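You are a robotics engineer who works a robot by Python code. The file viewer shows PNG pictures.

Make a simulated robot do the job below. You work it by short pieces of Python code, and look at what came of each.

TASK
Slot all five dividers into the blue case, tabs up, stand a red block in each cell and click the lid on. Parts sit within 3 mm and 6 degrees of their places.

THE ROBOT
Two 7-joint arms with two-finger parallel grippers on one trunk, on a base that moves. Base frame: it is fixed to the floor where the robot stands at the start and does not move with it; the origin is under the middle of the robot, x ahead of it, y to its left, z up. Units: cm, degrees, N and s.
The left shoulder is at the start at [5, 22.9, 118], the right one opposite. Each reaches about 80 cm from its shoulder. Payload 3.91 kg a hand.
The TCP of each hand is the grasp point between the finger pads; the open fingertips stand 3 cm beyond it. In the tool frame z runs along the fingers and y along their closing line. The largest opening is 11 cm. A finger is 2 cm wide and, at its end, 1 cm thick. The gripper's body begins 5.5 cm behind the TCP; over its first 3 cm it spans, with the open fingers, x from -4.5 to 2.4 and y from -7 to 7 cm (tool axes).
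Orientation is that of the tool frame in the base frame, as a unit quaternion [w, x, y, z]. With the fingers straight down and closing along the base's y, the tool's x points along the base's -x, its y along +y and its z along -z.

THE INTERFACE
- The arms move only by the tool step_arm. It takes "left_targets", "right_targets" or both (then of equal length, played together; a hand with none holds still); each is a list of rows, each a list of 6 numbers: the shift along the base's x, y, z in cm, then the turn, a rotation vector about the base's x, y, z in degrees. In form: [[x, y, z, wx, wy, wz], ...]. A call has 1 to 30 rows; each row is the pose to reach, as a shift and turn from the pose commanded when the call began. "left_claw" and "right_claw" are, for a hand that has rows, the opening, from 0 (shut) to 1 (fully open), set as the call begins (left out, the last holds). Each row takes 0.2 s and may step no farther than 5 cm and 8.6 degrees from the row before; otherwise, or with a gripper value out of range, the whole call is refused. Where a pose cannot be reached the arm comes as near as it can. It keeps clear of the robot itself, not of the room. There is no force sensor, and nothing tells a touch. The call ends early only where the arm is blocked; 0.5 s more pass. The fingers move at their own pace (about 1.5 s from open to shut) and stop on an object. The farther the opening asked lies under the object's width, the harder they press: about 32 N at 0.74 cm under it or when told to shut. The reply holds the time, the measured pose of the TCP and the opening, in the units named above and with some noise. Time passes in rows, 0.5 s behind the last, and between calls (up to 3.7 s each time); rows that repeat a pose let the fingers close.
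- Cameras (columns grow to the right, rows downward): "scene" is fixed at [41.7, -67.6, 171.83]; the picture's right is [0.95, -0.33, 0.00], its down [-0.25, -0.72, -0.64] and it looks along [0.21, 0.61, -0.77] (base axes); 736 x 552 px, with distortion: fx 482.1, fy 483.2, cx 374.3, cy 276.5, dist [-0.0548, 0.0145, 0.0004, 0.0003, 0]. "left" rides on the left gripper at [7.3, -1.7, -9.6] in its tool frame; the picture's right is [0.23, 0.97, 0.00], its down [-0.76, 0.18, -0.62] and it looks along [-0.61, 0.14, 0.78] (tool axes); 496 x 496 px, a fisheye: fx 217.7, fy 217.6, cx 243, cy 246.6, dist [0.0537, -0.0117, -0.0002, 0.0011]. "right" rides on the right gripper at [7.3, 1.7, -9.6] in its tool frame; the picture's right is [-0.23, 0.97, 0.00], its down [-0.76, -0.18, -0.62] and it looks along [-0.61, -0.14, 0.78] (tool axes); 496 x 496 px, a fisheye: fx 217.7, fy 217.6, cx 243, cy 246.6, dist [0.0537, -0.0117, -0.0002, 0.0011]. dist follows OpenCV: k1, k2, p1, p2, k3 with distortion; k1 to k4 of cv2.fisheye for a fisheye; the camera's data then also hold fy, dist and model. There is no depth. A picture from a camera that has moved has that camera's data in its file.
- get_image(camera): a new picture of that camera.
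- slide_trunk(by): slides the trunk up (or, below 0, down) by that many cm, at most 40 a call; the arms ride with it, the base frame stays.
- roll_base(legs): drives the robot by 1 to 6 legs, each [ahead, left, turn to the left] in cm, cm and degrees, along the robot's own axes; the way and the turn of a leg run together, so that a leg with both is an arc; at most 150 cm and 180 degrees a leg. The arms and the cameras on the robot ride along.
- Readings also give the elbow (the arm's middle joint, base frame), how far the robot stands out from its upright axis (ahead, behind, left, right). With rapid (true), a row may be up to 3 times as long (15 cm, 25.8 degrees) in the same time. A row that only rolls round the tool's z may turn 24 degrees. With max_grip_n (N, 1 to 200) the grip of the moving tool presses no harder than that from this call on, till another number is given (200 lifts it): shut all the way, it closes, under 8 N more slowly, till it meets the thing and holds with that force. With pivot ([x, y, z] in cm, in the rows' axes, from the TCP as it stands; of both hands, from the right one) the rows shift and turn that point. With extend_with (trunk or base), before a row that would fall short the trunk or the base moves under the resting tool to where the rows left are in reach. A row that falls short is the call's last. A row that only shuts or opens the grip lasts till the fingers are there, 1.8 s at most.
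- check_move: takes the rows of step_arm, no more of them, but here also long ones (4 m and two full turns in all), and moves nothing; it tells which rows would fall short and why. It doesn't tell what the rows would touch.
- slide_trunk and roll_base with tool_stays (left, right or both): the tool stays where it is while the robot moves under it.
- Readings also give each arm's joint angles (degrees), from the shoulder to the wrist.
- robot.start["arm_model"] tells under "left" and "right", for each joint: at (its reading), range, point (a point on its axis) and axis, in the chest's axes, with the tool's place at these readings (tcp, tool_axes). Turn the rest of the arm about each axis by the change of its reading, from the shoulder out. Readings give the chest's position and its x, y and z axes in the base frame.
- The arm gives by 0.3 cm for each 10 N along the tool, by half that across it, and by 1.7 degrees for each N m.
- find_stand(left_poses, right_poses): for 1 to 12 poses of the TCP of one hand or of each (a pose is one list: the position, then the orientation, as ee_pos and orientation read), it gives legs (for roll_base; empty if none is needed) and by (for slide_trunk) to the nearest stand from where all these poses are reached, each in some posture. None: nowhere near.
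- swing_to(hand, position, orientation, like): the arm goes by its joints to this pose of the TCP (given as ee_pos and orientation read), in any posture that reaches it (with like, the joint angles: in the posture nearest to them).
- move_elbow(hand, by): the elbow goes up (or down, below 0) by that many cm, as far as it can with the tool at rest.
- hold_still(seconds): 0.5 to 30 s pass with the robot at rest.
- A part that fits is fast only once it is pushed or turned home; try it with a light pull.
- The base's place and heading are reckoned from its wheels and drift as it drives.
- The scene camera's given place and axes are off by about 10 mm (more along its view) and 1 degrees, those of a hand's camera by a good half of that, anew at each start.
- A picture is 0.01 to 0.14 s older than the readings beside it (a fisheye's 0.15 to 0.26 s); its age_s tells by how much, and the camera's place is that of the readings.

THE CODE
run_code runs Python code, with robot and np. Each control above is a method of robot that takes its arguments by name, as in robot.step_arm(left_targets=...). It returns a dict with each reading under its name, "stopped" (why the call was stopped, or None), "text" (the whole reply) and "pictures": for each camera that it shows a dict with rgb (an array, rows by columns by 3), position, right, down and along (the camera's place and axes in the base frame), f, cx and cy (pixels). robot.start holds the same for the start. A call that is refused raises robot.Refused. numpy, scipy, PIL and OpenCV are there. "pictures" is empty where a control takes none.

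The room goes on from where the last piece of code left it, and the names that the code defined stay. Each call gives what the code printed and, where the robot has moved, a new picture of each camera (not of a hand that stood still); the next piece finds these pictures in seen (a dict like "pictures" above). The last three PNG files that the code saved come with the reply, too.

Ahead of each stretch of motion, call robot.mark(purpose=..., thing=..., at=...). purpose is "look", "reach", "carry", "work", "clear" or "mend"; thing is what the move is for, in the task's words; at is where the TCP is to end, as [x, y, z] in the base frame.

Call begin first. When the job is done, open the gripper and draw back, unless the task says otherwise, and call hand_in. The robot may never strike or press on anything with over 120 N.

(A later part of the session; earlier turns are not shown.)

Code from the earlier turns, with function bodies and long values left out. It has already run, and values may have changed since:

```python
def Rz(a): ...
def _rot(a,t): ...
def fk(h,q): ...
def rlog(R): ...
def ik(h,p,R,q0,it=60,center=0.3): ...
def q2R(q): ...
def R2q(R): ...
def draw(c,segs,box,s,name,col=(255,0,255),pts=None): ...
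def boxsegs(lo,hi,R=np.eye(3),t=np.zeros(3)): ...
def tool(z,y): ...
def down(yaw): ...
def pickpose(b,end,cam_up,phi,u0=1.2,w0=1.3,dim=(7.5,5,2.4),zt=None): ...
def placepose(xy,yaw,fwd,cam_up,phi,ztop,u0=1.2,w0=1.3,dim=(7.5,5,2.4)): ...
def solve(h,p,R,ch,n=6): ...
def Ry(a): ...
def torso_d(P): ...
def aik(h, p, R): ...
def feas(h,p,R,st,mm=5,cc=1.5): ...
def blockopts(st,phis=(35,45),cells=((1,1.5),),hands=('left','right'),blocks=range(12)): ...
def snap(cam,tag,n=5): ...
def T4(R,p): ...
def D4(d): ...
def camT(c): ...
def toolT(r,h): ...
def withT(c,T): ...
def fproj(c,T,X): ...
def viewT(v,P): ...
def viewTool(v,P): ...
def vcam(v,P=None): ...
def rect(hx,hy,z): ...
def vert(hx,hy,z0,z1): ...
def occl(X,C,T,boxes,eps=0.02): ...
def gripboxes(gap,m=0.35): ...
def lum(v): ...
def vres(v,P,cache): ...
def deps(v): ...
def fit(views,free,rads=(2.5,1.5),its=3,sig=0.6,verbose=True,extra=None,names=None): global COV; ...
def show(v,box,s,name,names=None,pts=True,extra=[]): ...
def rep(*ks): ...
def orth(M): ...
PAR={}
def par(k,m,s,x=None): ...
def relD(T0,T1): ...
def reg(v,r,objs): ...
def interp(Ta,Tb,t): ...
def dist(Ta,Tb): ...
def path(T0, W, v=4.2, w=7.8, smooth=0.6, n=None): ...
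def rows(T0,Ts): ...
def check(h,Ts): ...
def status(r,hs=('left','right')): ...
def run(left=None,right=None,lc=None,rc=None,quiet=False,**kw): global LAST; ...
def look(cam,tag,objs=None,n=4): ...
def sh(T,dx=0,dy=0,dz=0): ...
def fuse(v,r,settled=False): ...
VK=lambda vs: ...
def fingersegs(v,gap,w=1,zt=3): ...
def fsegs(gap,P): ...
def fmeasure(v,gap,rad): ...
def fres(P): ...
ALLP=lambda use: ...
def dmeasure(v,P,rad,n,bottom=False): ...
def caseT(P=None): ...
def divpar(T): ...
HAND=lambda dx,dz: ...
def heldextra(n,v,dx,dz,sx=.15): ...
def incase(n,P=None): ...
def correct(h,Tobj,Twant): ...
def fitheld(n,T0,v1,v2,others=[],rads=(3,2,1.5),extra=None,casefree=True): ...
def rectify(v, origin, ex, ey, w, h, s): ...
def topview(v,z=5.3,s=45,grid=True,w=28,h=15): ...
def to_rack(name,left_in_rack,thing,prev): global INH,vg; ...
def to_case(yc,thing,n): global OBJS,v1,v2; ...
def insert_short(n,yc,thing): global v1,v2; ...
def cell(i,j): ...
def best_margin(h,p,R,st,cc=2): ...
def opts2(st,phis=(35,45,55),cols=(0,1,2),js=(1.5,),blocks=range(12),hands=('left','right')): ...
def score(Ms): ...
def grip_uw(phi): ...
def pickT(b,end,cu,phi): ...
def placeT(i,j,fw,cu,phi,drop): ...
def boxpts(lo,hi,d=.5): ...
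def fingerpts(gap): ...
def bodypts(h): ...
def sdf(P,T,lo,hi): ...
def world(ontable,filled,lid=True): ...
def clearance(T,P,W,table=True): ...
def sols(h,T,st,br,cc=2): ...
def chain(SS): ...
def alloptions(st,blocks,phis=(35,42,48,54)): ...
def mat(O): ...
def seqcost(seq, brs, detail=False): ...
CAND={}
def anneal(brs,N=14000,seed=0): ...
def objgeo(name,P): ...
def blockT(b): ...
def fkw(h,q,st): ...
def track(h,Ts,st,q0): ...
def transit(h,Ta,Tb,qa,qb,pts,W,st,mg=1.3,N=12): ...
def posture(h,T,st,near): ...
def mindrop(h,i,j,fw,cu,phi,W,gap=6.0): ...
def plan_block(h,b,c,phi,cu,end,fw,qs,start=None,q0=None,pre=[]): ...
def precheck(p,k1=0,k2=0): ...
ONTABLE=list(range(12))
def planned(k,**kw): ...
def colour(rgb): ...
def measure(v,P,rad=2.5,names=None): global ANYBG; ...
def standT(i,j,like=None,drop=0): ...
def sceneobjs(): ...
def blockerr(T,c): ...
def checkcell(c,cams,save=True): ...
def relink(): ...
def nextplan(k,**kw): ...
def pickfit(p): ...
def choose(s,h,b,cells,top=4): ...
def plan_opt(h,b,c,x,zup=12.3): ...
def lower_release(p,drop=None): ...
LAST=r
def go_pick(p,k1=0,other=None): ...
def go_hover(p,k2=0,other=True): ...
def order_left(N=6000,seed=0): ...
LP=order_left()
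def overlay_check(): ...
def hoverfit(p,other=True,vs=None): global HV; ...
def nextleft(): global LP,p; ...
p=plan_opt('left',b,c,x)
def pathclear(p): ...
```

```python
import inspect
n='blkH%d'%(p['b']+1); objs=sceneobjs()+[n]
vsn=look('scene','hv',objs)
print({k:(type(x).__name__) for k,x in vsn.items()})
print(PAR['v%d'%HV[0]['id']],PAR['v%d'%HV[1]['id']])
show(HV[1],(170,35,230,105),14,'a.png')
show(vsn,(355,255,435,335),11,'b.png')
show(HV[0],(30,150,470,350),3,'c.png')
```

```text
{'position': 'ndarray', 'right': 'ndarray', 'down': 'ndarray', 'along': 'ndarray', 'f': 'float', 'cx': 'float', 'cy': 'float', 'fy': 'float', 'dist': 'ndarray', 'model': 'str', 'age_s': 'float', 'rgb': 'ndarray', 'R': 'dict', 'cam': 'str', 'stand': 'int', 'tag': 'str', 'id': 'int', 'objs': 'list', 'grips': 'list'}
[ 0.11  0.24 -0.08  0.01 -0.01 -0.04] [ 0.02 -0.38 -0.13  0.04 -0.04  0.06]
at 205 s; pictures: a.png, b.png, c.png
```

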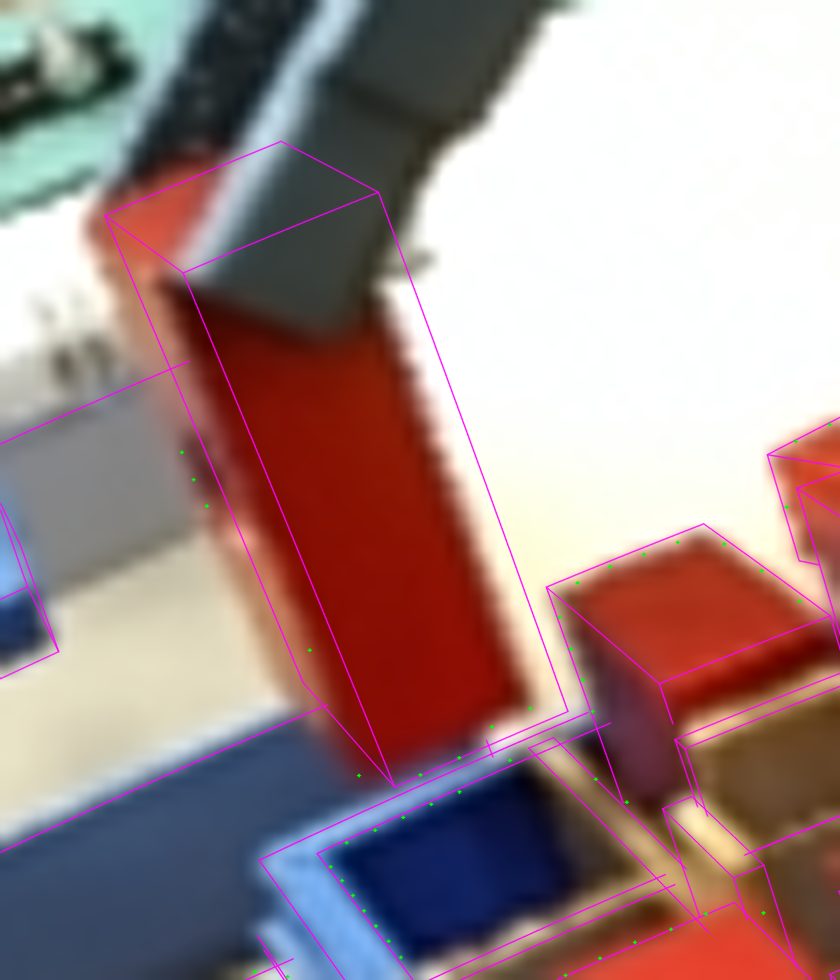

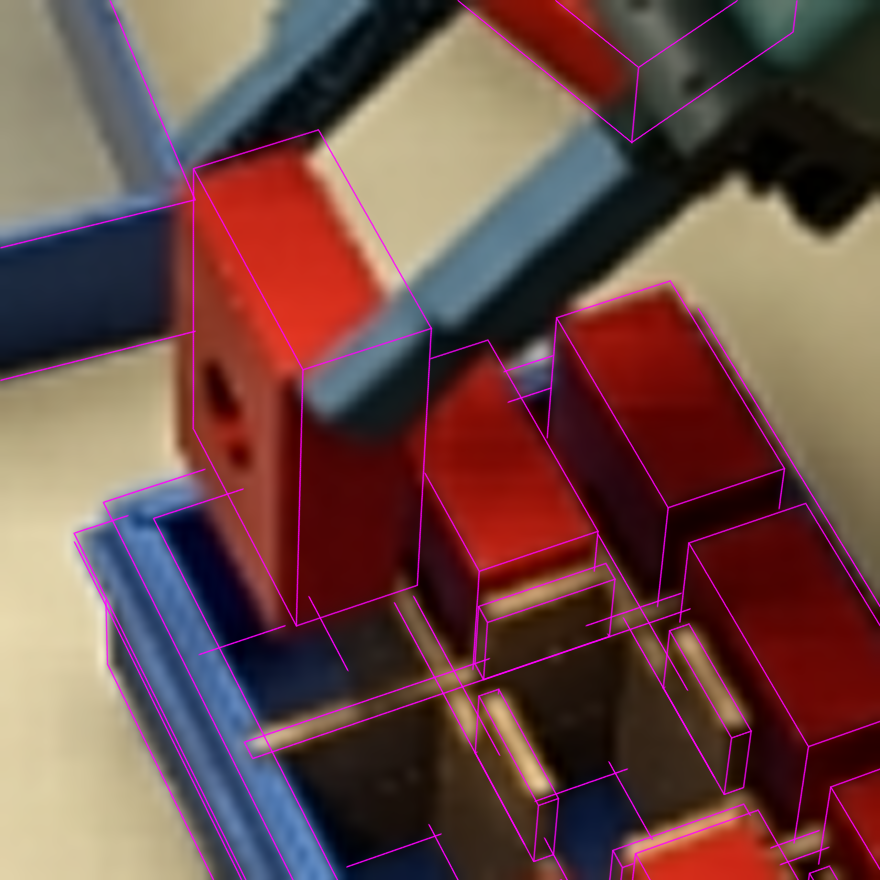

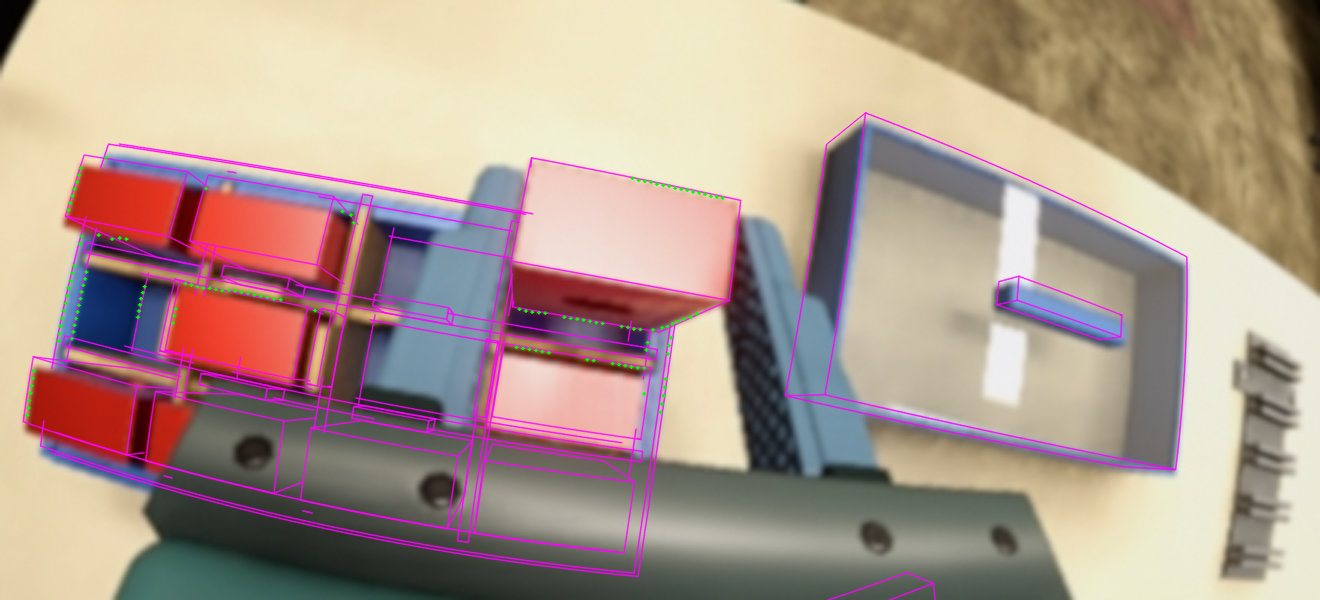

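```python
k='v%d'%HV[0]['id']
T0=viewTool(HV[0],PAR).copy()
for i in range(3):
    PAR[k][i]+=.1; print(i,viewTool(HV[0],PAR)[:3,3]-T0[:3,3]); PAR[k][i]-=.1
for i in range(3,6):
    PAR[k][i]+=.1; print(i,viewTool(HV[0],PAR)[:3,3]-T0[:3,3]); PAR[k][i]-=.1
```

```text
0 [-0.07 -0.    0.07]
1 [-0.01  0.1   0.  ]
2 [-0.07 -0.   -0.07]
3 [0. 0. 0.]
4 [0. 0. 0.]
5 [0. 0. 0.]
at 205 s; pictures: none, as the robot has not moved
```

```python
PAR[k][0]+=.32; PAR[k][2]+=.32
hoverfit(p,vs=HV)
show(HV[1],(170,35,230,105),14,'a.png')
show(vsn,(355,255,435,335),11,'b.png')
show(HV[0],(30,150,470,350),3,'c.png')
```

```text
views [(89, 'l', 195, 0.26), (90, 'r', 319, 0.17)]
  in hand [ 0.01 -0.02  0.1 ] [-0.12 -0.05 -0.05] tool-cmd [-0.21  0.05  0.17]
  ends,yaw [-0.15  0.06  7.68] [-0.12  0.05 15.18] 0.11340658789456377
at 205 s; pictures: a.png, b.png, c.png
```

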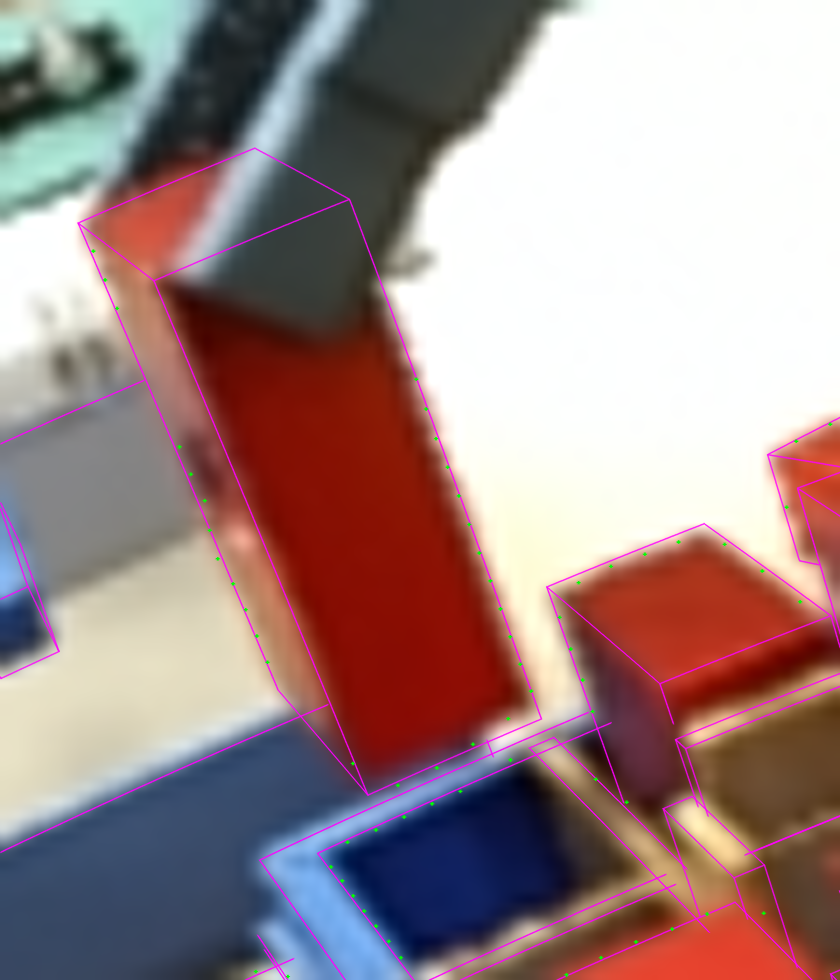

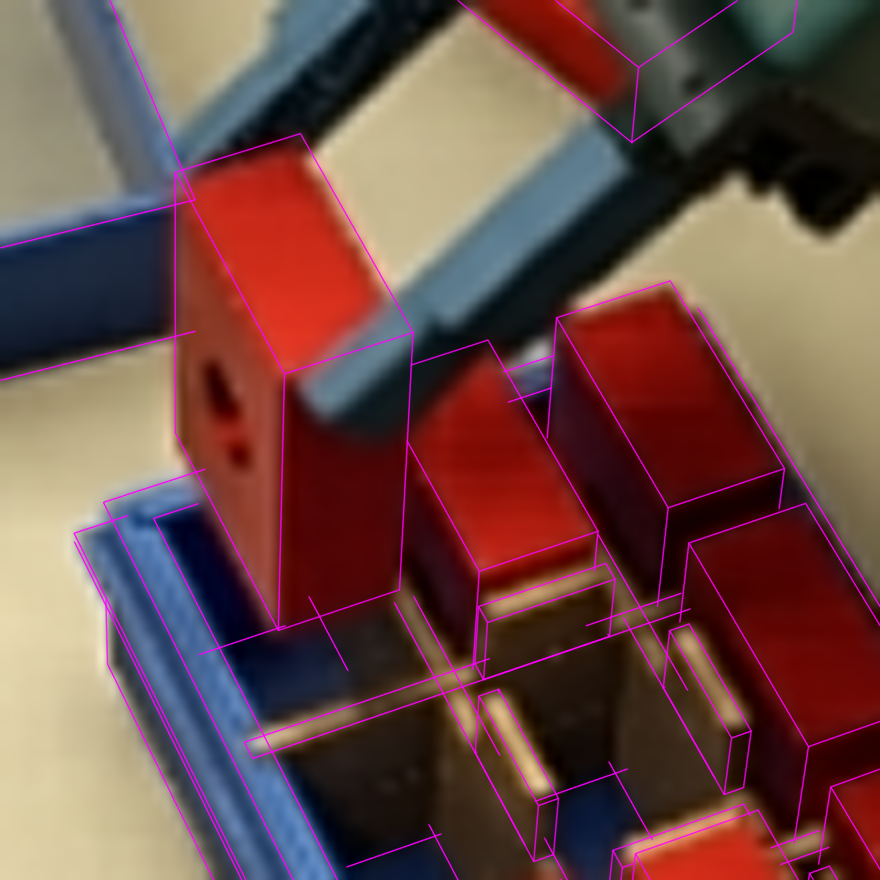

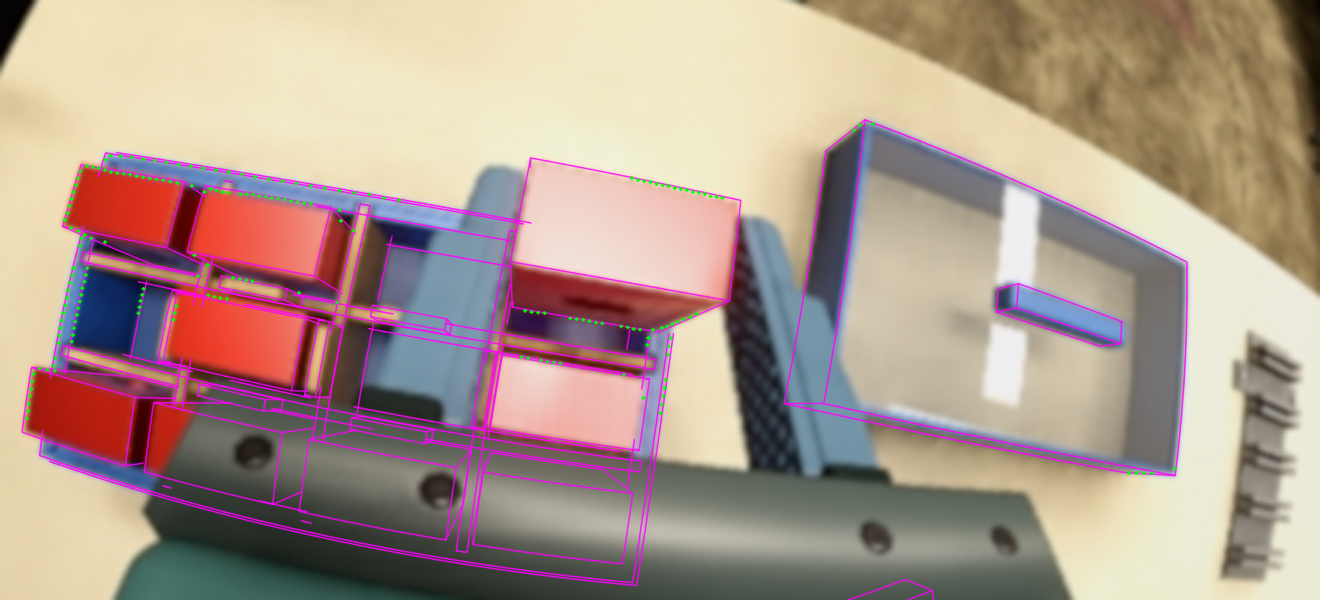

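```python
lower_release(p)
nextleft()
print(pathclear(p))
```

```text
offset 0.23 0.28
  drop 0.15
left t 207.6 pos [ 65.66 -10.76  93.02] err [ 0.29 -0.3   0.14] [ 0.19  0.05 -0.3 ] gap 4.96 q [83, 12, -103, 67, -51, 101, -123] chest 118.32
left t 208.2 pos [ 65.6  -10.74  93.02] err [ 0.23 -0.28  0.14] [ 0.34  0.05 -0.24] gap 5.97 q [83, 12, -103, 67, -51, 100, -123] chest 118.31
block 9 (1, 2) pick clear (np.float64(4.306302790698709), 'table') (np.float64(9.83487566785987), 'blk7') drop 1.9
  reach [(148, 'slerp', 16, 112, np.float64(2.1)), (149, 'half', 18, 113, np.float64(2.1)), (151, 'joint', 18, 113, np.float64(2.8)), (151, 'jrot', 17, 113, np.float64(2.1))]
  carry [(188, 'jrot', 13, 122, np.float64(2.8)), (188, 'joint', 12, 122, np.float64(3.5)), (189, 'half', 12, 122, np.float64(3.5)), (214, 'slerp', 12, 108, np.float64(2.8))]
  check 23 left hand would fall short: row 21, 22, 23 (row 21: joint 6, 7 at its end (1 is at the shoulder); short by 0.7 cm and 136.0 degrees; another posture of the arm reaches the last pose; with extend_with the robot looks for a place from which the rows are in reach)
  path clearance (np.float64(1.4372600233248514), 'cell23') (np.float64(1.116637335835111), 'cell22')
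1.116637335835111
at 208 s; pictures: scene, left
```

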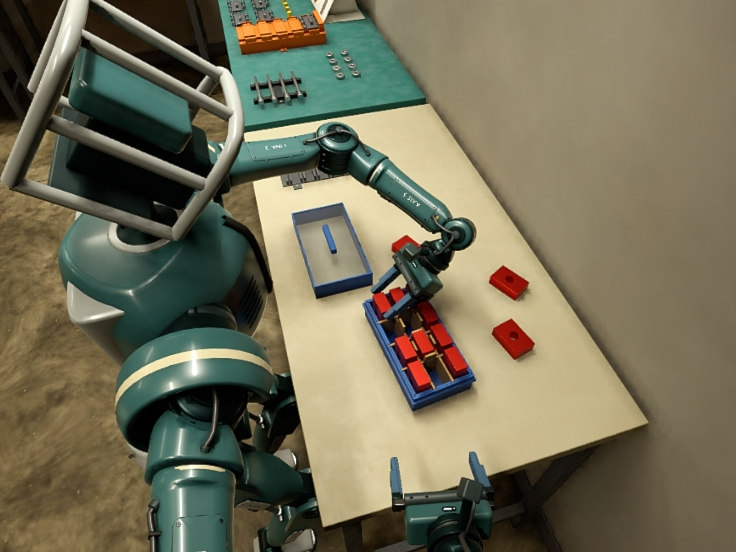

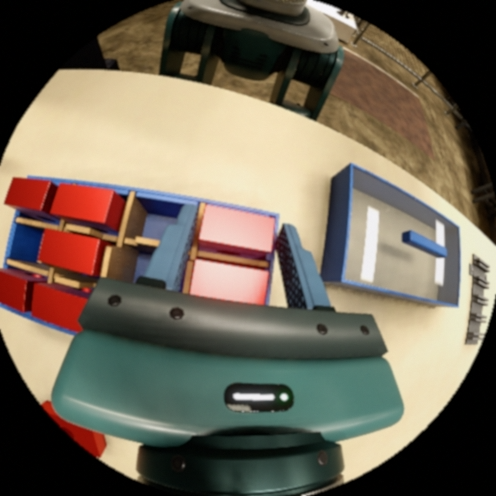

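```python
print(LP)
for k1 in range(4):
    for k2 in range(4):
        print(k1,k2,end=' '); precheck(p,k1,k2)
```

```text
[(8, (1, 2), (171, 'left', 1, 48, 1, 1, 0, 17, [array([  78.39,   18.41, -110.75,   41.47,  -26.29,   38.74,  -76.36]), array([  87.07,   23.14, -111.41,   51.85,  -31.81,   38.89,  -65.93]), array([ 100.33,   -0.75, -117.71,   55.39,  -31.7 ,  100.18,   51.75]), array([  93.82,   -3.64, -123.94,   51.34,  -32.12,   94.85,   46.5 ])])), (10, (0, 2), (160, 'left', 1, 42, 0, 0, 0, 14, [array([  86.96,   -0.02, -129.61,   47.05,  -80.78,   98.16,  -23.48]), array([  96.51,    2.91, -128.75,   55.55,  -76.95,  102.36,  -22.44]), array([  98.4 ,    2.66, -114.04,   63.73,  -30.6 ,   99.22, -122.9 ]), array([  92.13,   -0.35, -120.24,   59.27,  -31.99,   94.36, -128.83])])), (6, (1, 0), (180, 'left', 1, 54, 1, 1, 1, 13, [array([ 57.69,   7.53, -60.31,  45.48, -80.65,  51.77, -67.1 ]), array([ 61.79,  11.51, -59.57,  56.12, -84.5 ,  55.14, -55.  ]), array([  85.02,   -9.83,  -88.85,   95.28, -129.56,  102.76,  -76.25]), array([  78.87,   -9.87,  -97.02,   92.98, -135.6 ,   96.55,  -73.14])]))]
0 0   check 23 left hand would fall short: row 21, 22, 23 (row 21: joint 6, 7 at its end (1 is at the shoulder); short by 0.7 cm and 136.0 degrees; another posture of the arm reaches the last pose; with extend_with the robot looks for a place from which the rows are in reach)
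0 1   check 23 left hand would fall short: row 21, 22, 23 (row 21: joint 6, 7 at its end (1 is at the shoulder); short by 0.5 cm and 135.0 degrees; another posture of the arm reaches the last pose; with extend_with the robot looks for a place from which the rows are in reach)
0 2   check 23 left hand would fall short: row 21, 22, 23 (row 21: joint 6, 7 at its end (1 is at the shoulder); short by 0.6 cm and 135.0 degrees; another posture of the arm reaches the last pose; with extend_with the robot looks for a place from which the rows are in reach)
0 3   check 23 left hand would fall short: row 21, 22, 23 (row 21: joint 6, 7 at its end (1 is at the shoulder); short by 0.6 cm and 128.0 degrees; another posture of the arm reaches the last pose; with extend_with the robot looks for a place from which the rows are in reach)
1 0   check 23 left hand would fall short: row 21, 22, 23 (row 21: joint 6, 7 at its end (1 is at the shoulder); short by 0.7 cm and 136.0 degrees; another posture of the arm reaches the last pose; with extend_with the robot looks for a place from which the rows are in reach)
1 1   check 23 left hand would fall short: row 21, 22, 23 (row 21: joint 6, 7 at its end (1 is at the shoulder); short by 0.5 cm and 135.0 degrees; another posture of the arm reaches the last pose; with extend_with the robot looks for a place from which the rows are in reach)
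1 2   check 23 left hand would fall short: row 21, 22, 23 (row 21: joint 6, 7 at its end (1 is at the shoulder); short by 0.6 cm and 135.0 degrees; another posture of the arm reaches the last pose; with extend_with the robot looks for a place from which the rows are in reach)
1 3   check 23 left hand would fall short: row 21, 22, 23 (row 21: joint 6, 7 at its end (1 is at the shoulder); short by 0.6 cm and 128.0 degrees; another posture of the arm reaches the last pose; with extend_with the robot looks for a place from which the rows are in reach)
2 0   check 23 left hand would fall short: row 21, 22, 23 (row 21: joint 6, 7 at its end (1 is at the shoulder); short by 0.7 cm and 136.0 degrees; another posture of the arm reaches the last pose; with extend_with the robot looks for a place from which the rows are in reach)
2 1   check 23 left hand would fall short: row 21, 22, 23 (row 21: joint 6, 7 at its end (1 is at the shoulder); short by 0.5 cm and 135.0 degrees; another posture of the arm reaches the last pose; with extend_with the robot looks for a place from which the rows are in reach)
2 2   check 23 left hand would fall short: row 21, 22, 23 (row 21: joint 6, 7 at its end (1 is at the shoulder); short by 0.6 cm and 135.0 degrees; another posture of the arm reaches the last pose; with extend_with the robot looks for a place from which the rows are in reach)
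2 3   check 23 left hand would fall short: row 21, 22, 23 (row 21: joint 6, 7 at its end (1 is at the shoulder); short by 0.6 cm and 128.0 degrees; another posture of the arm reaches the last pose; with extend_with the robot looks for a place from which the rows are in reach)
3 0   check 23 left hand would fall short: row 21, 22, 23 (row 21: joint 6, 7 at its end (1 is at the shoulder); short by 0.7 cm and 136.0 degrees; another posture of the arm reaches the last pose; with extend_with the robot looks for a place from which the rows are in reach)
3 1   check 23 left hand would fall short: row 21, 22, 23 (row 21: joint 6, 7 at its end (1 is at the shoulder); short by 0.5 cm and 135.0 degrees; another posture of the arm reaches the last pose; with extend_with the robot looks for a place from which the rows are in reach)
3 2   check 23 left hand would fall short: row 21, 22, 23 (row 21: joint 6, 7 at its end (1 is at the shoulder); short by 0.6 cm and 135.0 degrees; another posture of the arm reaches the last pose; with extend_with the robot looks for a place from which the rows are in reach)
3 3   check 23 left hand would fall short: row 21, 22, 23 (row 21: joint 6, 7 at its end (1 is at the shoulder); short by 0.6 cm and 128.0 degrees; another posture of the arm reaches the last pose; with extend_with the robot looks for a place from which the rows are in reach)
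at 208 s; pictures: scene
```

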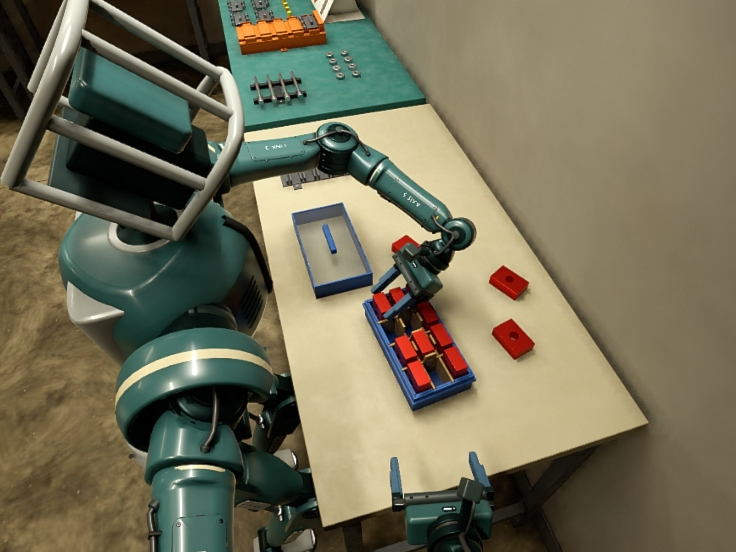

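```python
for b in ONTABLE:
    for c in [(1,2),(0,2),(1,0)]:
        L=CAND.get(('B','left',1,b,*c)) or []
        print('block',b+1,c,len(L))
        for x in L[:8]: print('    ',x[0],x[3:8],x[8][0].round().astype(int).tolist(),x[8][2].round().astype(int).tolist())
print(LAST['left_joint angles'])
print([j['range'] for j in robot.start['arm_model']['left']['joints']] if 'joints' in robot.start['arm_model']['left'] else robot.start['arm_model']['left'])
```

```text
block 7 (1, 2) 8
     161 (54, 1, 1, 0, 22) [73, 10, -100, 45, -35, 39, -79] [99, 3, -109, 62, -43, 97, 58]
     163 (48, 1, 1, 0, 17) [78, 8, -109, 46, -34, 38, -73] [100, -1, -118, 55, -32, 100, 52]
     177 (54, 1, 1, 1, 25) [65, 10, -80, 45, -60, 44, -71] [97, 11, -99, 119, -121, 94, -67]
     179 (42, 1, 1, 0, 11) [82, 5, -117, 45, -32, 39, -68] [100, -5, -127, 48, -21, 105, 46]
     180 (48, 1, 1, 1, 23) [68, 9, -84, 46, -64, 46, -63] [99, 9, -103, 121, -125, 95, -62]
     185 (42, 0, 1, 1, 21) [70, 7, -83, 45, -73, 50, 124] [101, 6, -107, 123, -130, 97, 123]
     185 (42, 1, 1, 1, 21) [70, 7, -83, 45, -73, 50, -56] [101, 6, -107, 123, -130, 97, -57]
     240 (42, 0, 1, 0, 11) [82, 5, -117, 45, -32, 39, 112] [100, -5, -127, 48, -21, 105, -134]
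block 7 (0, 2) 7
     153 (48, 1, 1, 0, 24) [76, 9, -104, 46, -41, 39, -70] [101, 4, -114, 69, -34, 94, 59]
     154 (42, 1, 1, 0, 19) [81, 6, -112, 45, -38, 40, -65] [101, 2, -118, 64, -27, 98, 55]
     157 (54, 1, 1, 0, 27) [71, 10, -95, 45, -42, 40, -76] [98, 8, -105, 75, -45, 93, 66]
     168 (35, 1, 1, 0, 13) [83, 2, -115, 42, -43, 44, -58] [99, -2, -123, 57, -19, 103, 51]
     189 (54, 1, 1, 1, 20) [65, 10, -80, 45, -60, 44, -71] [101, 7, -101, 124, -117, 95, -58]
     211 (42, 0, 1, 0, 19) [82, 5, -117, 45, -32, 39, 112] [98, 3, -114, 64, -31, 99, -123]
     233 (35, 0, 1, 0, 13) [84, 1, -120, 42, -37, 43, 120] [99, -2, -123, 57, -19, 103, -129]
block 7 (1, 0) 6
     180 (54, 1, 1, 1, 13) [58, 8, -60, 45, -81, 52, -67] [85, -10, -89, 95, -130, 103, -76]
     184 (48, 1, 1, 1, 12) [61, 7, -65, 46, -84, 53, -60] [87, -11, -93, 97, -133, 103, -72]
     191 (42, 0, 1, 1, 11) [64, 6, -69, 45, -87, 55, 125] [88, -12, -96, 99, -137, 104, 111]
     191 (42, 1, 1, 1, 11) [64, 6, -69, 45, -87, 55, -55] [88, -12, -96, 99, -137, 104, -69]
     207 (35, 0, 1, 1, 9) [67, 3, -72, 42, -91, 59, 130] [88, -14, -100, 100, -143, 106, 114]
     207 (35, 1, 1, 1, 9) [67, 3, -72, 42, -91, 59, -50] [88, -14, -100, 100, -143, 106, -66]
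block 9 (1, 2) 8
     168 (54, 1, 1, 0, 22) [71, 21, -96, 41, -34, 40, -80] [99, 3, -109, 62, -43, 97, 58]
     171 (48, 1, 1, 0, 17) [78, 18, -111, 41, -26, 39, -76] [100, -1, -118, 55, -32, 100, 52]
     185 (54, 1, 1, 1, 25) [64, 20, -74, 41, -58, 45, -72] [97, 11, -99, 119, -121, 94, -67]
     186 (42, 1, 1, 0, 11) [81, 16, -115, 40, -31, 41, -69] [100, -5, -127, 48, -21, 105, 46]
     188 (48, 1, 1, 1, 23) [67, 19, -79, 41, -63, 46, -65] [99, 9, -103, 121, -125, 95, -62]
     193 (42, 0, 1, 1, 21) [71, 18, -84, 40, -66, 48, 121] [101, 6, -107, 123, -130, 97, 123]
     193 (42, 1, 1, 1, 21) [71, 18, -84, 40, -66, 48, -59] [101, 6, -107, 123, -130, 97, -57]
     244 (42, 0, 1, 0, 11) [83, 15, -120, 40, -24, 40, 109] [100, -5, -127, 48, -21, 105, -134]
block 9 (0, 2) 7
     160 (42, 1, 1, 0, 19) [81, 16, -115, 40, -31, 41, -69] [101, 2, -118, 64, -27, 98, 55]
     160 (48, 1, 1, 0, 24) [75, 19, -100, 41, -39, 41, -72] [99, 5, -109, 69, -38, 96, 61]
     164 (54, 1, 1, 0, 27) [71, 21, -96, 41, -34, 40, -80] [98, 8, -105, 75, -45, 93, 66]
     173 (35, 1, 1, 0, 13) [82, 13, -113, 37, -42, 46, -60] [99, -2, -123, 57, -19, 103, 51]
     198 (54, 1, 1, 1, 20) [66, 20, -80, 41, -53, 44, -74] [101, 7, -101, 124, -117, 95, -58]
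     214 (42, 0, 1, 0, 19) [81, 16, -115, 40, -31, 41, 111] [98, 3, -114, 64, -31, 99, -123]
     235 (35, 0, 1, 0, 13) [83, 12, -119, 37, -36, 45, 118] [99, -2, -123, 57, -19, 103, -129]
block 9 (1, 0) 6
     192 (54, 1, 1, 1, 13) [58, 17, -53, 41, -79, 52, -69] [85, -10, -89, 95, -130, 103, -76]
     196 (48, 1, 1, 1, 12) [61, 17, -58, 41, -83, 53, -62] [87, -11, -93, 97, -133, 103, -72]
     202 (42, 0, 1, 1, 11) [64, 16, -63, 40, -86, 55, 123] [88, -12, -96, 99, -137, 104, 111]
     202 (42, 1, 1, 1, 11) [64, 16, -63, 40, -86, 55, -57] [88, -12, -96, 99, -137, 104, -69]
     218 (35, 0, 1, 1, 9) [68, 13, -67, 37, -89, 59, 127] [88, -14, -100, 100, -143, 106, 114]
     218 (35, 1, 1, 1, 9) [68, 13, -67, 37, -89, 59, -53] [88, -14, -100, 100, -143, 106, -66]
block 11 (1, 2) 8
     179 (48, 1, 0, 0, 10) [84, -5, -133, 38, -81, 103, 153] [100, -1, -118, 55, -32, 100, 52]
     183 (42, 0, 0, 0, 11) [87, 0, -130, 47, -81, 98, -23] [100, -5, -127, 48, -21, 105, -134]
     184 (42, 1, 0, 0, 11) [87, 0, -130, 47, -81, 98, 157] [100, -5, -127, 48, -21, 105, 46]
     198 (42, 1, 1, 1, 21) [80, 64, -109, 93, -52, 35, -68] [101, 6, -107, 123, -130, 97, -57]
     215 (42, 0, 0, 1, 14) [87, 0, -130, 47, -81, 98, -23] [105, 5, -110, 123, -128, 94, 126]
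     238 (42, 1, 0, 1, 14) [87, 0, -130, 47, -81, 98, 157] [109, 3, -112, 123, -125, 90, -51]
     247 (42, 1, 1, 0, 11) [87, 63, -119, 93, -45, 33, -72] [100, -5, -127, 48, -21, 105, 46]
     259 (48, 1, 0, 1, 10) [84, -5, -133, 38, -81, 103, 153] [108, 6, -109, 121, -121, 88, -57]
block 11 (0, 2) 8
     160 (42, 0, 0, 0, 14) [87, 0, -130, 47, -81, 98, -23] [98, 3, -114, 64, -31, 99, -123]
     161 (42, 1, 0, 0, 14) [87, 0, -130, 47, -81, 98, 157] [98, 3, -114, 64, -31, 99, 57]
     170 (35, 0, 0, 0, 13) [90, 6, -127, 56, -81, 93, -21] [97, -1, -119, 57, -23, 104, -127]
     176 (48, 1, 0, 0, 10) [84, -5, -133, 38, -81, 103, 153] [99, 5, -109, 69, -38, 96, 61]
     178 (35, 1, 0, 0, 13) [91, 4, -131, 56, -77, 91, 159] [99, -2, -123, 57, -19, 103, 51]
     210 (42, 1, 1, 0, 19) [87, 63, -119, 93, -45, 33, -72] [98, 3, -114, 64, -31, 99, 57]
     228 (35, 1, 1, 0, 13) [89, 61, -117, 94, -60, 36, -57] [99, -2, -123, 57, -19, 103, 51]
     273 (35, 0, 1, 0, 13) [89, 61, -117, 94, -60, 36, 123] [97, -1, -119, 57, -23, 104, -127]
block 11 (1, 0) 8
     221 (42, 0, 0, 1, 11) [87, 0, -130, 47, -81, 98, -23] [88, -12, -96, 99, -137, 104, 111]
     227 (35, 0, 0, 1, 9) [90, 6, -127, 56, -81, 93, -21] [88, -14, -100, 100, -143, 106, 114]
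     242 (42, 1, 1, 1, 11) [72, 65, -98, 93, -58, 38, -64] [88, -12, -96, 99, -137, 104, -69]
     253 (35, 0, 1, 1, 9) [74, 63, -97, 94, -70, 43, 128] [88, -14, -100, 100, -143, 106, 114]
     253 (35, 1, 1, 1, 9) [74, 63, -97, 94, -70, 43, -52] [88, -14, -100, 100, -143, 106, -66]
     257 (42, 1, 0, 1, 11) [87, 0, -130, 47, -81, 98, 157] [88, -12, -96, 99, -137, 104, -69]
     268 (48, 1, 0, 1, 10) [84, -5, -133, 38, -81, 103, 153] [90, -11, -95, 97, -130, 100, -70]
     270 (35, 1, 0, 1, 9) [88, 7, -122, 56, -85, 95, 160] [88, -14, -100, 100, -143, 106, -66]
[82.9, 12.3, -103.0, 67.3, -50.9, 100.5, -123.0]
{'at': [111.7, 36.42, -83.33, 91.64, -71.12, 108.44, -120.54], 'range': [[-66.0, 170.0], [-23.0, 147.0], [-147.0, 147.0], [2.0, 144.0], [-164.0, 164.0], [-115.0, 115.0], [-172.0, 172.0]], 'point': [[5.0, 16.46, 0.0], [5.0, 22.9, 0.0], [11.95, 28.42, 2.77], [29.19, 39.7, 9.87], [35.35, 33.01, 13.53], [45.21, 16.37, 20.01], [45.22, 16.36, 14.51]], 'axis': [[0.0, -1.0, 0.0], [-0.3697, 0.0, 0.9291], [-0.7477, -0.5936, -0.2975], [0.4313, -0.0935, -0.8974], [-0.4834, 0.8159, -0.3173], [0.8604, 0.5096, -0.0002], [-0.0003, 0.001, 1.0]], 'slides': [False, False, False, False, False, False, False], 'tcp': [45.22, 16.35, 1.01], 'tool_axes': [[-1.0, -0.0017, -0.0003], [-0.0017, 1.0, -0.001], [0.0003, -0.001, -1.0]]}
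at 208 s; pictures: none, as the robot has not moved
```

```python
OK=[]
for b,c in [(8,(1,2)),(10,(1,2)),(8,(0,2)),(10,(0,2)),(6,(1,2))]:
    L=CAND.get(('B','left',1,b,*c))
    for x in L[:5]:
        if x[0]>200: continue
        print('----',x[3:8])
        q=plan_opt('left',b,c,x)
        if precheck(q): OK.append((b,c,x,q,pathclear(q)))
for b,c,x,q,pc in OK: print(b+1,c,x[3:8],round(q['r1'][0][0]),q['r1'][0][3],round(q['r2'][0][0]),q['r2'][0][3],q['drop'],round(pc,2))
```

```text
y [(237, 'joint', 20, 139, np.float64(5.6)), (238, 'half', 16, 139, np.float64(5.6)), (245, 'jrot', 12, 139, np.float64(5.6)), (253, 'slerp', 12, 133, np.float64(4.9))]
  check 23 every row is in reach
  path clearance (np.float64(1.3099523833296245), 'cell23') (np.float64(1.0811949412794075), 'cell20')
---- (42, 0, 0, 0, 14)
block 11 (0, 2) pick clear (np.float64(1.2715241704453148), 'rim') (np.float64(3.0780674020578718), 'rim') drop 1.9
  reach [(200, 'slerp', 15, 131, np.float64(4.2)), (201, 'jrot', 11, 134, np.float64(4.2)), (201, 'half', 13, 134, np.float64(4.2)), (201, 'joint', 13, 134, np.float64(4.2))]
  carry [(179, 'joint', 12, 133, np.float64(4.9)), (179, 'half', 13, 133, np.float64(4.9)), (179, 'jrot', 13, 133, np.float64(4.9)), (188, 'slerp', 17, 131, np.float64(4.9))]
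  check 23 every row is in reach
  path clearance (np.float64(1.2715241704453148), 'rim') (np.float64(1.3131178647044306), 'cell03')
---- (42, 1, 0, 0, 14)
block 11 (0, 2) pick clear (np.float64(1.2286638155153076), 'rim') (np.float64(3.0780674020578718), 'rim') drop 1.9
  reach [(345, 'jrot', 12, 309, np.float64(3.5)), (347, 'joint', 13, 309, np.float64(4.2)), (348, 'half', 12, 309, np.float64(4.2)), (1223, 'slerp', 7, 71, np.float64(2.8))]
  carry [(179, 'joint', 12, 133, np.float64(4.9)), (179, 'half', 13, 133, np.float64(4.9)), (179, 'jrot', 13, 133, np.float64(4.9)), (188, 'slerp', 17, 131, np.float64(4.9))]
  check 23 left hand would fall short: row 5, 6, 7, 8, 9, 10, 11, 12, 13, 14, 15, 16, 17, 18, 19, 20, 21, 22, 23 (row 5: joint 6, 7 at its end (1 is at the shoulder); short by 1.7 cm and 135.0 degrees; another posture of the arm reaches the last pose; with extend_with the robot looks for a place from which the rows are in reach)
---- (35, 0, 0, 0, 13)
block 11 (0, 2) pick clear (np.float64(1.8694679504647451), 'rim') (np.float64(3.6855894018591613), 'rim') drop 1.9
  reach [(185, 'slerp', 16, 128, np.float64(3.5)), (189, 'jrot', 11, 131, np.float64(4.2)), (189, 'joint', 12, 131, np.float64(4.2)), (189, 'half', 12, 131, np.float64(4.2))]
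  carry [(185, 'joint', 9, 134, np.float64(4.2)), (186, 'half', 8, 134, np.float64(4.2)), (187, 'jrot', 8, 134, np.float64(4.2)), (193, 'slerp', 10, 131, np.float64(4.9))]
  check 23 every row is in reach
  path clearance (np.float64(1.1796348964964227), 'cell23') (np.float64(1.2495431484765425), 'cell13')
---- (48, 1, 0, 0, 10)
block 11 (0, 2) pick clear (np.float64(0.9084621274655168), 'case') (np.float64(2.6220625960506054), 'case') drop 1.9
  reach [(358, 'half', 11, 311, np.float64(3.5)), (358, 'jrot', 11, 311, np.float64(3.5)), (361, 'joint', 11, 311, np.float64(4.2)), (1263, 'slerp', 6, 71, np.float64(2.8))]
  carry [(188, 'joint', 11, 133, np.float64(4.9)), (189, 'half', 11, 133, np.float64(4.9)), (189, 'jrot', 11, 133, np.float64(4.9)), (198, 'slerp', 15, 131, np.float64(4.9))]
  check 23 left hand would fall short: row 5, 6, 7, 8, 9, 10, 11, 12, 13, 14, 15, 16, 17, 18, 19, 20, 21, 22, 23 (row 5: joint 6, 7 at its end (1 is at the shoulder); short by 1.7 cm and 136.0 degrees; another posture of the arm reaches the last pose; with extend_with the robot looks for a place from which the rows are in reach)
---- (35, 1, 0, 0, 13)
block 11 (0, 2) pick clear (np.float64(1.7893686986020403), 'rim') (np.float64(3.6855894018591613), 'rim') drop 1.9
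  reach [(338, 'jrot', 12, 306, np.float64(3.5)), (340, 'joint', 12, 306, np.float64(4.2)), (340, 'half', 12, 306, np.float64(4.2)), (1191, 'slerp', 10, 72, np.float64(2.8))]
  carry [(180, 'joint', 10, 134, np.float64(4.2)), (180, 'half', 10, 134, np.float64(4.2)), (181, 'jrot', 10, 134, np.float64(4.2)), (193, 'slerp', 10, 131, np.float64(4.9))]
  check 23 left hand would fall short: row 5, 6, 7, 8, 9, 10, 11, 12, 13, 14, 15, 16, 17, 18, 19, 20, 21, 22, 23 (row 5: joint 6, 7 at its end (1 is at the shoulder); short by 1.6 cm and 133.0 degrees; another posture of the arm reaches the last pose; with extend_with the robot looks for a place from which the rows are in reach)
---- (54, 1, 1, 0, 22)
block 7 (1, 2) pick clear (np.float64(1.5912012619769869), 'blk9') (np.float64(2.4687970320778567), 'blk9') drop 1.9
  reach [(140, 'slerp', 16, 98, np.float64(2.8)), (145, 'half', 18, 99, np.float64(3.5)), (145, 'jrot', 17, 99, np.float64(3.5)), (146, 'joint', 18, 99, np.float64(3.5))]
  carry [(186, 'jrot', 15, 127, np.float64(3.5)), (188, 'joint', 13, 127, np.float64(4.2)), (188, 'half', 13, 127, np.float64(4.2)), (211, 'slerp', 15, 116, np.float64(3.5))]
  check 23 left hand would fall short: row 21, 22, 23 (row 21: joint 6, 7 at its end (1 is at the shoulder); short by 0.5 cm and 136.0 degrees; another posture of the arm reaches the last pose; with extend_with the robot looks for a place from which the rows are in reach)
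---- (48, 1, 1, 0, 17)
block 7 (1, 2) pick clear (np.float64(2.3816019499023504), 'blk9') (np.float64(2.645007463399432), 'blk9') drop 1.9
  reach [(140, 'slerp', 16, 98, np.float64(2.8)), (142, 'jrot', 17, 99, np.float64(2.8)), (144, 'half', 18, 99, np.float64(3.5)), (145, 'joint', 18, 99, np.float64(3.5))]
  carry [(181, 'half', 12, 124, np.float64(3.5)), (182, 'jrot', 12, 124, np.float64(3.5)), (184, 'joint', 10, 124, np.float64(4.2)), (198, 'slerp', 12, 116, np.float64(3.5))]
  check 23 left hand would fall short: row 21, 22, 23 (row 21: joint 6, 7 at its end (1 is at the shoulder); short by 0.4 cm and 133.0 degrees; another posture of the arm reaches the last pose; with extend_with the robot looks for a place from which the rows are in reach)
---- (54, 1, 1, 1, 25)
block 7 (1, 2) pick clear (np.float64(1.5912012619769869), 'blk9') (np.float64(2.4687970320778567), 'blk9') drop 1.9
  reach [(140, 'slerp', 16, 98, np.float64(2.8)), (146, 'joint', 18, 100, np.float64(3.5)), (146, 'half', 18, 100, np.float64(3.5)), (147, 'jrot', 18, 100, np.float64(3.5))]
  carry [(214, 'slerp', 17, 125, np.float64(5.6)), (216, 'jrot', 17, 127, np.float64(5.6)), (217, 'half', 17, 127, np.float64(6.3)), (218, 'joint', 21, 127, np.float64(6.3))]
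  check 23 every row is in reach
  path clearance (np.float64(1.1627736744732164), 'cell22') (np.float64(1.3420016291146801), 'cell11')
---- (42, 1, 1, 0, 11)
block 7 (1, 2) pick clear (np.float64(3.1255192846161535), 'blk9') (np.float64(2.8770088439749792), 'blk9') drop 1.9
  reach [(140, 'slerp', 16, 98, np.float64(2.8)), (142, 'jrot', 17, 99, np.float64(2.8)), (144, 'half', 17, 99, np.float64(3.5)), (145, 'joint', 18, 99, np.float64(3.5))]
  carry [(185, 'half', 8, 122, np.float64(4.2)), (186, 'jrot', 8, 122, np.float64(4.2)), (187, 'joint', 7, 122, np.float64(4.2)), (196, 'slerp', 8, 116, np.float64(3.5))]
  check 23 left hand would fall short: row 21, 22, 23 (row 21: joint 6, 7 at its end (1 is at the shoulder); short by 0.3 cm and 130.0 degrees; another posture of the arm reaches the last pose; with extend_with the robot looks for a place from which the rows are in reach)
---- (48, 1, 1, 1, 23)
block 7 (1, 2) pick clear (np.float64(2.3816019499023504), 'blk9') (np.float64(2.645007463399432), 'blk9') drop 1.9
  reach [(140, 'slerp', 16, 98, np.float64(2.8)), (144, 'jrot', 17, 100, np.float64(2.8)), (145, 'joint', 18, 100, np.float64(3.5)), (145, 'half', 18, 100, np.float64(3.5))]
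  carry [(216, 'slerp', 16, 125, np.float64(5.6)), (220, 'jrot', 16, 127, np.float64(5.6)), (220, 'half', 20, 127, np.float64(6.3)), (221, 'joint', 20, 127, np.float64(6.3))]
  check 23 every row is in reach
  path clearance (np.float64(1.2737177140798526), 'cell22') (np.float64(1.3456926556119884), 'cell11')
9 (1, 2) (54, 1, 1, 1, 25) 150 112 226 137 1.9 1.26
9 (1, 2) (48, 1, 1, 1, 23) 148 112 229 137 1.9 1.18
11 (1, 2) (42, 0, 0, 0, 11) 200 131 203 131 1.9 1.27
11 (1, 2) (42, 1, 1, 1, 21) 198 109 241 140 1.9 1.16
9 (0, 2) (54, 1, 1, 1, 20) 150 112 237 139 1.9 1.08
11 (0, 2) (42, 0, 0, 0, 14) 200 131 179 133 1.9 1.27
11 (0, 2) (35, 0, 0, 0, 13) 185 128 185 134 1.9 1.18
7 (1, 2) (54, 1, 1, 1, 25) 140 98 214 125 1.9 1.16
7 (1, 2) (48, 1, 1, 1, 23) 140 98 216 125 1.9 1.27
at 208 s; pictures: scene
```

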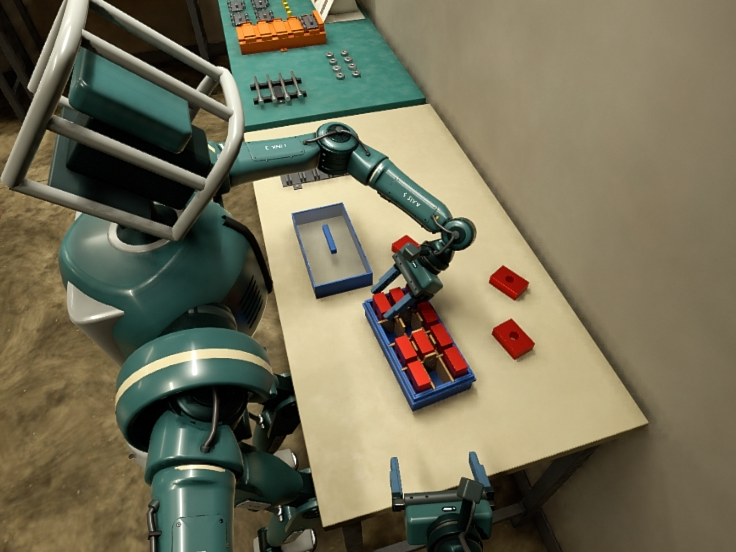

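```python
b,c,x,p,pc=OK[5]; print(b+1,c,x[3:8], len(p['pre']))
LP=[(b,c,x),(OK[0][0],OK[0][1],OK[0][2]),LP[2]]
assert pathclear(p)>.4
go_pick(p); vs=overlay_check()
```

```text
11 (0, 2) (42, 0, 0, 0, 14) 1
  path clearance (np.float64(1.2715241704453148), 'rim') (np.float64(1.3131178647044306), 'cell03')
left t 213.3 pos [78.8   2.21 87.09] err [ 0.18 -0.12  0.1 ] [-0.21  0.08  0.14] gap 7.36 q [86, -1, -130, 45, -80, 98, -24] chest 118.46
views [(92, 'l', 136, 0.15)]
  block vs planned grip [-0.05 -0.12 -0.04] [-0.09 -0.24 -0.1 ] tool-cmd [-0.12  0.02  0.06]
at 213 s; pictures: scene, left, a.png, c.png
```

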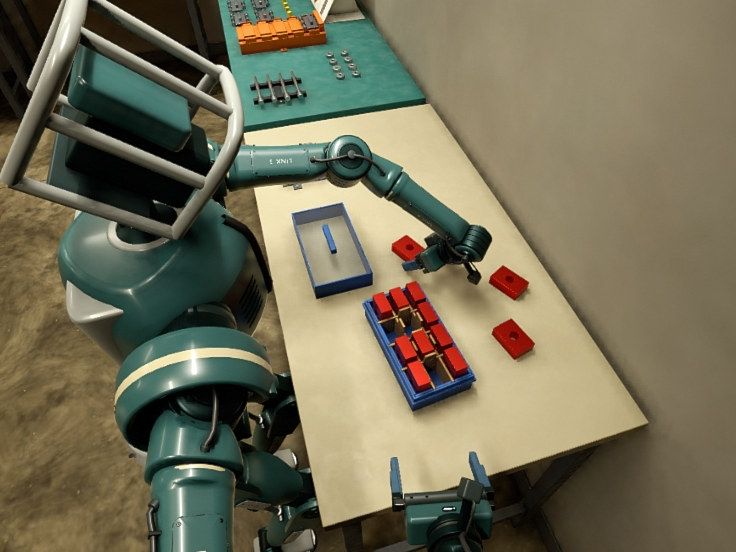

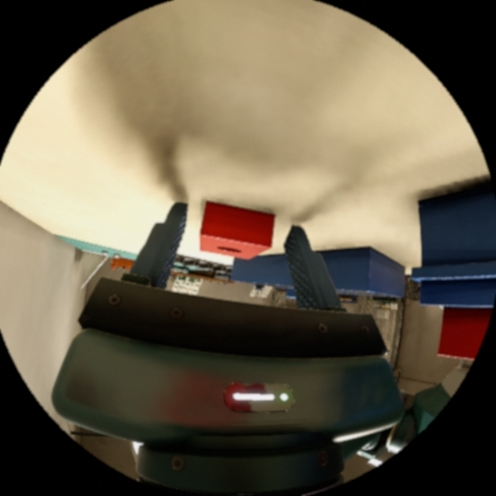

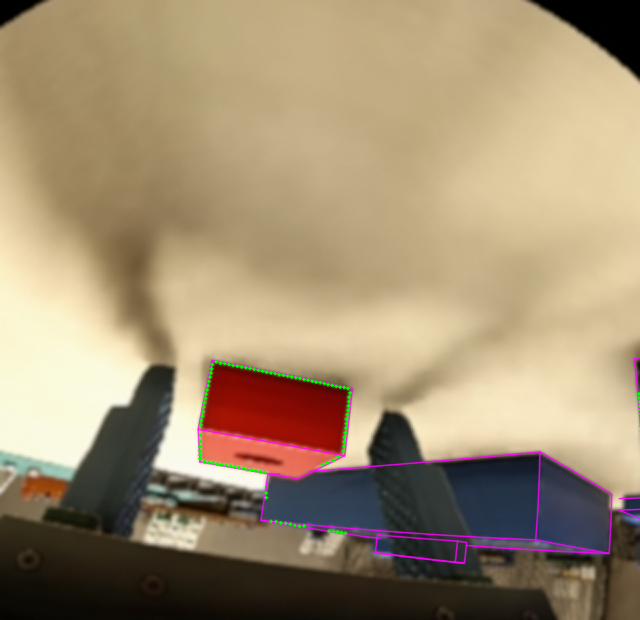

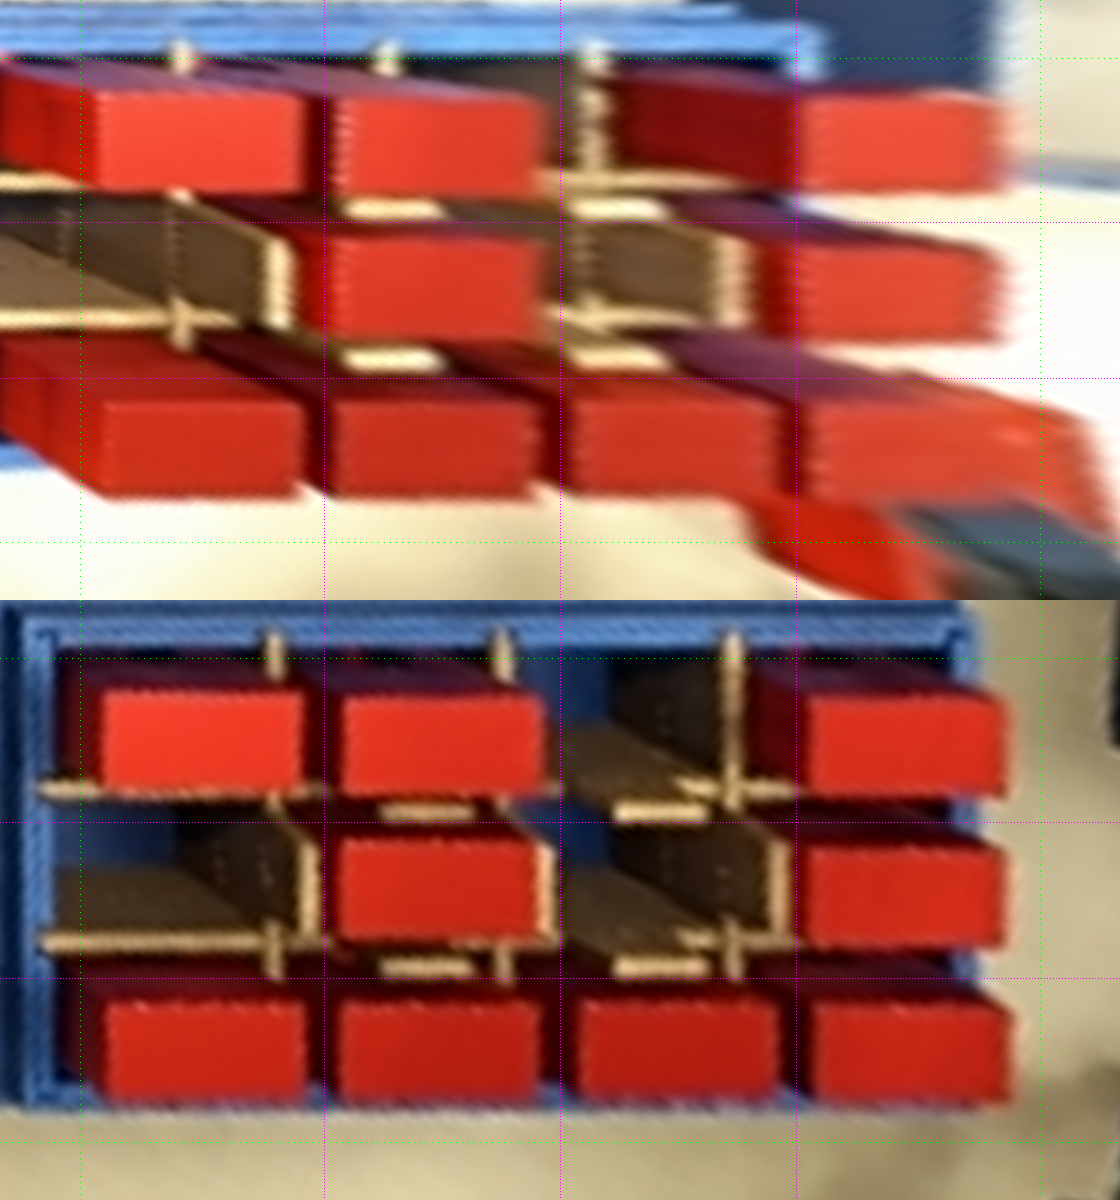

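```python
go_hover(p); show(HV[1],(170,20,350,190),5,'c.png'); show(HV[0],(30,150,470,350),3,'b.png')
```

```text
left t 214.5 pos [78.81  2.2  87.11] err [ 0.19 -0.13  0.12] [-0.15  0.04  0.02] gap 4.96 q [87, -1, -130, 45, -80, 98, -24] chest 118.46
left t 219.4 pos [ 65.88 -16.46 100.49] err [ 0.26 -0.15  0.09] [0.14 0.06 0.2 ] gap 4.96 q [87, 5, -96, 62, -47, 106, -115] chest 118.4
views [(95, 'l', 126, 0.32), (96, 'r', 289, 0.18)]
  in hand [0.01 0.   0.1 ] [ 0.11 -0.69 -0.05] tool-cmd [-0.12  0.1   0.04]
  ends,yaw [0.01 0.11 7.53] [-0.06  0.1  15.03] 0.1771449819253627
at 219 s; pictures: scene, left, c.png, b.png
```

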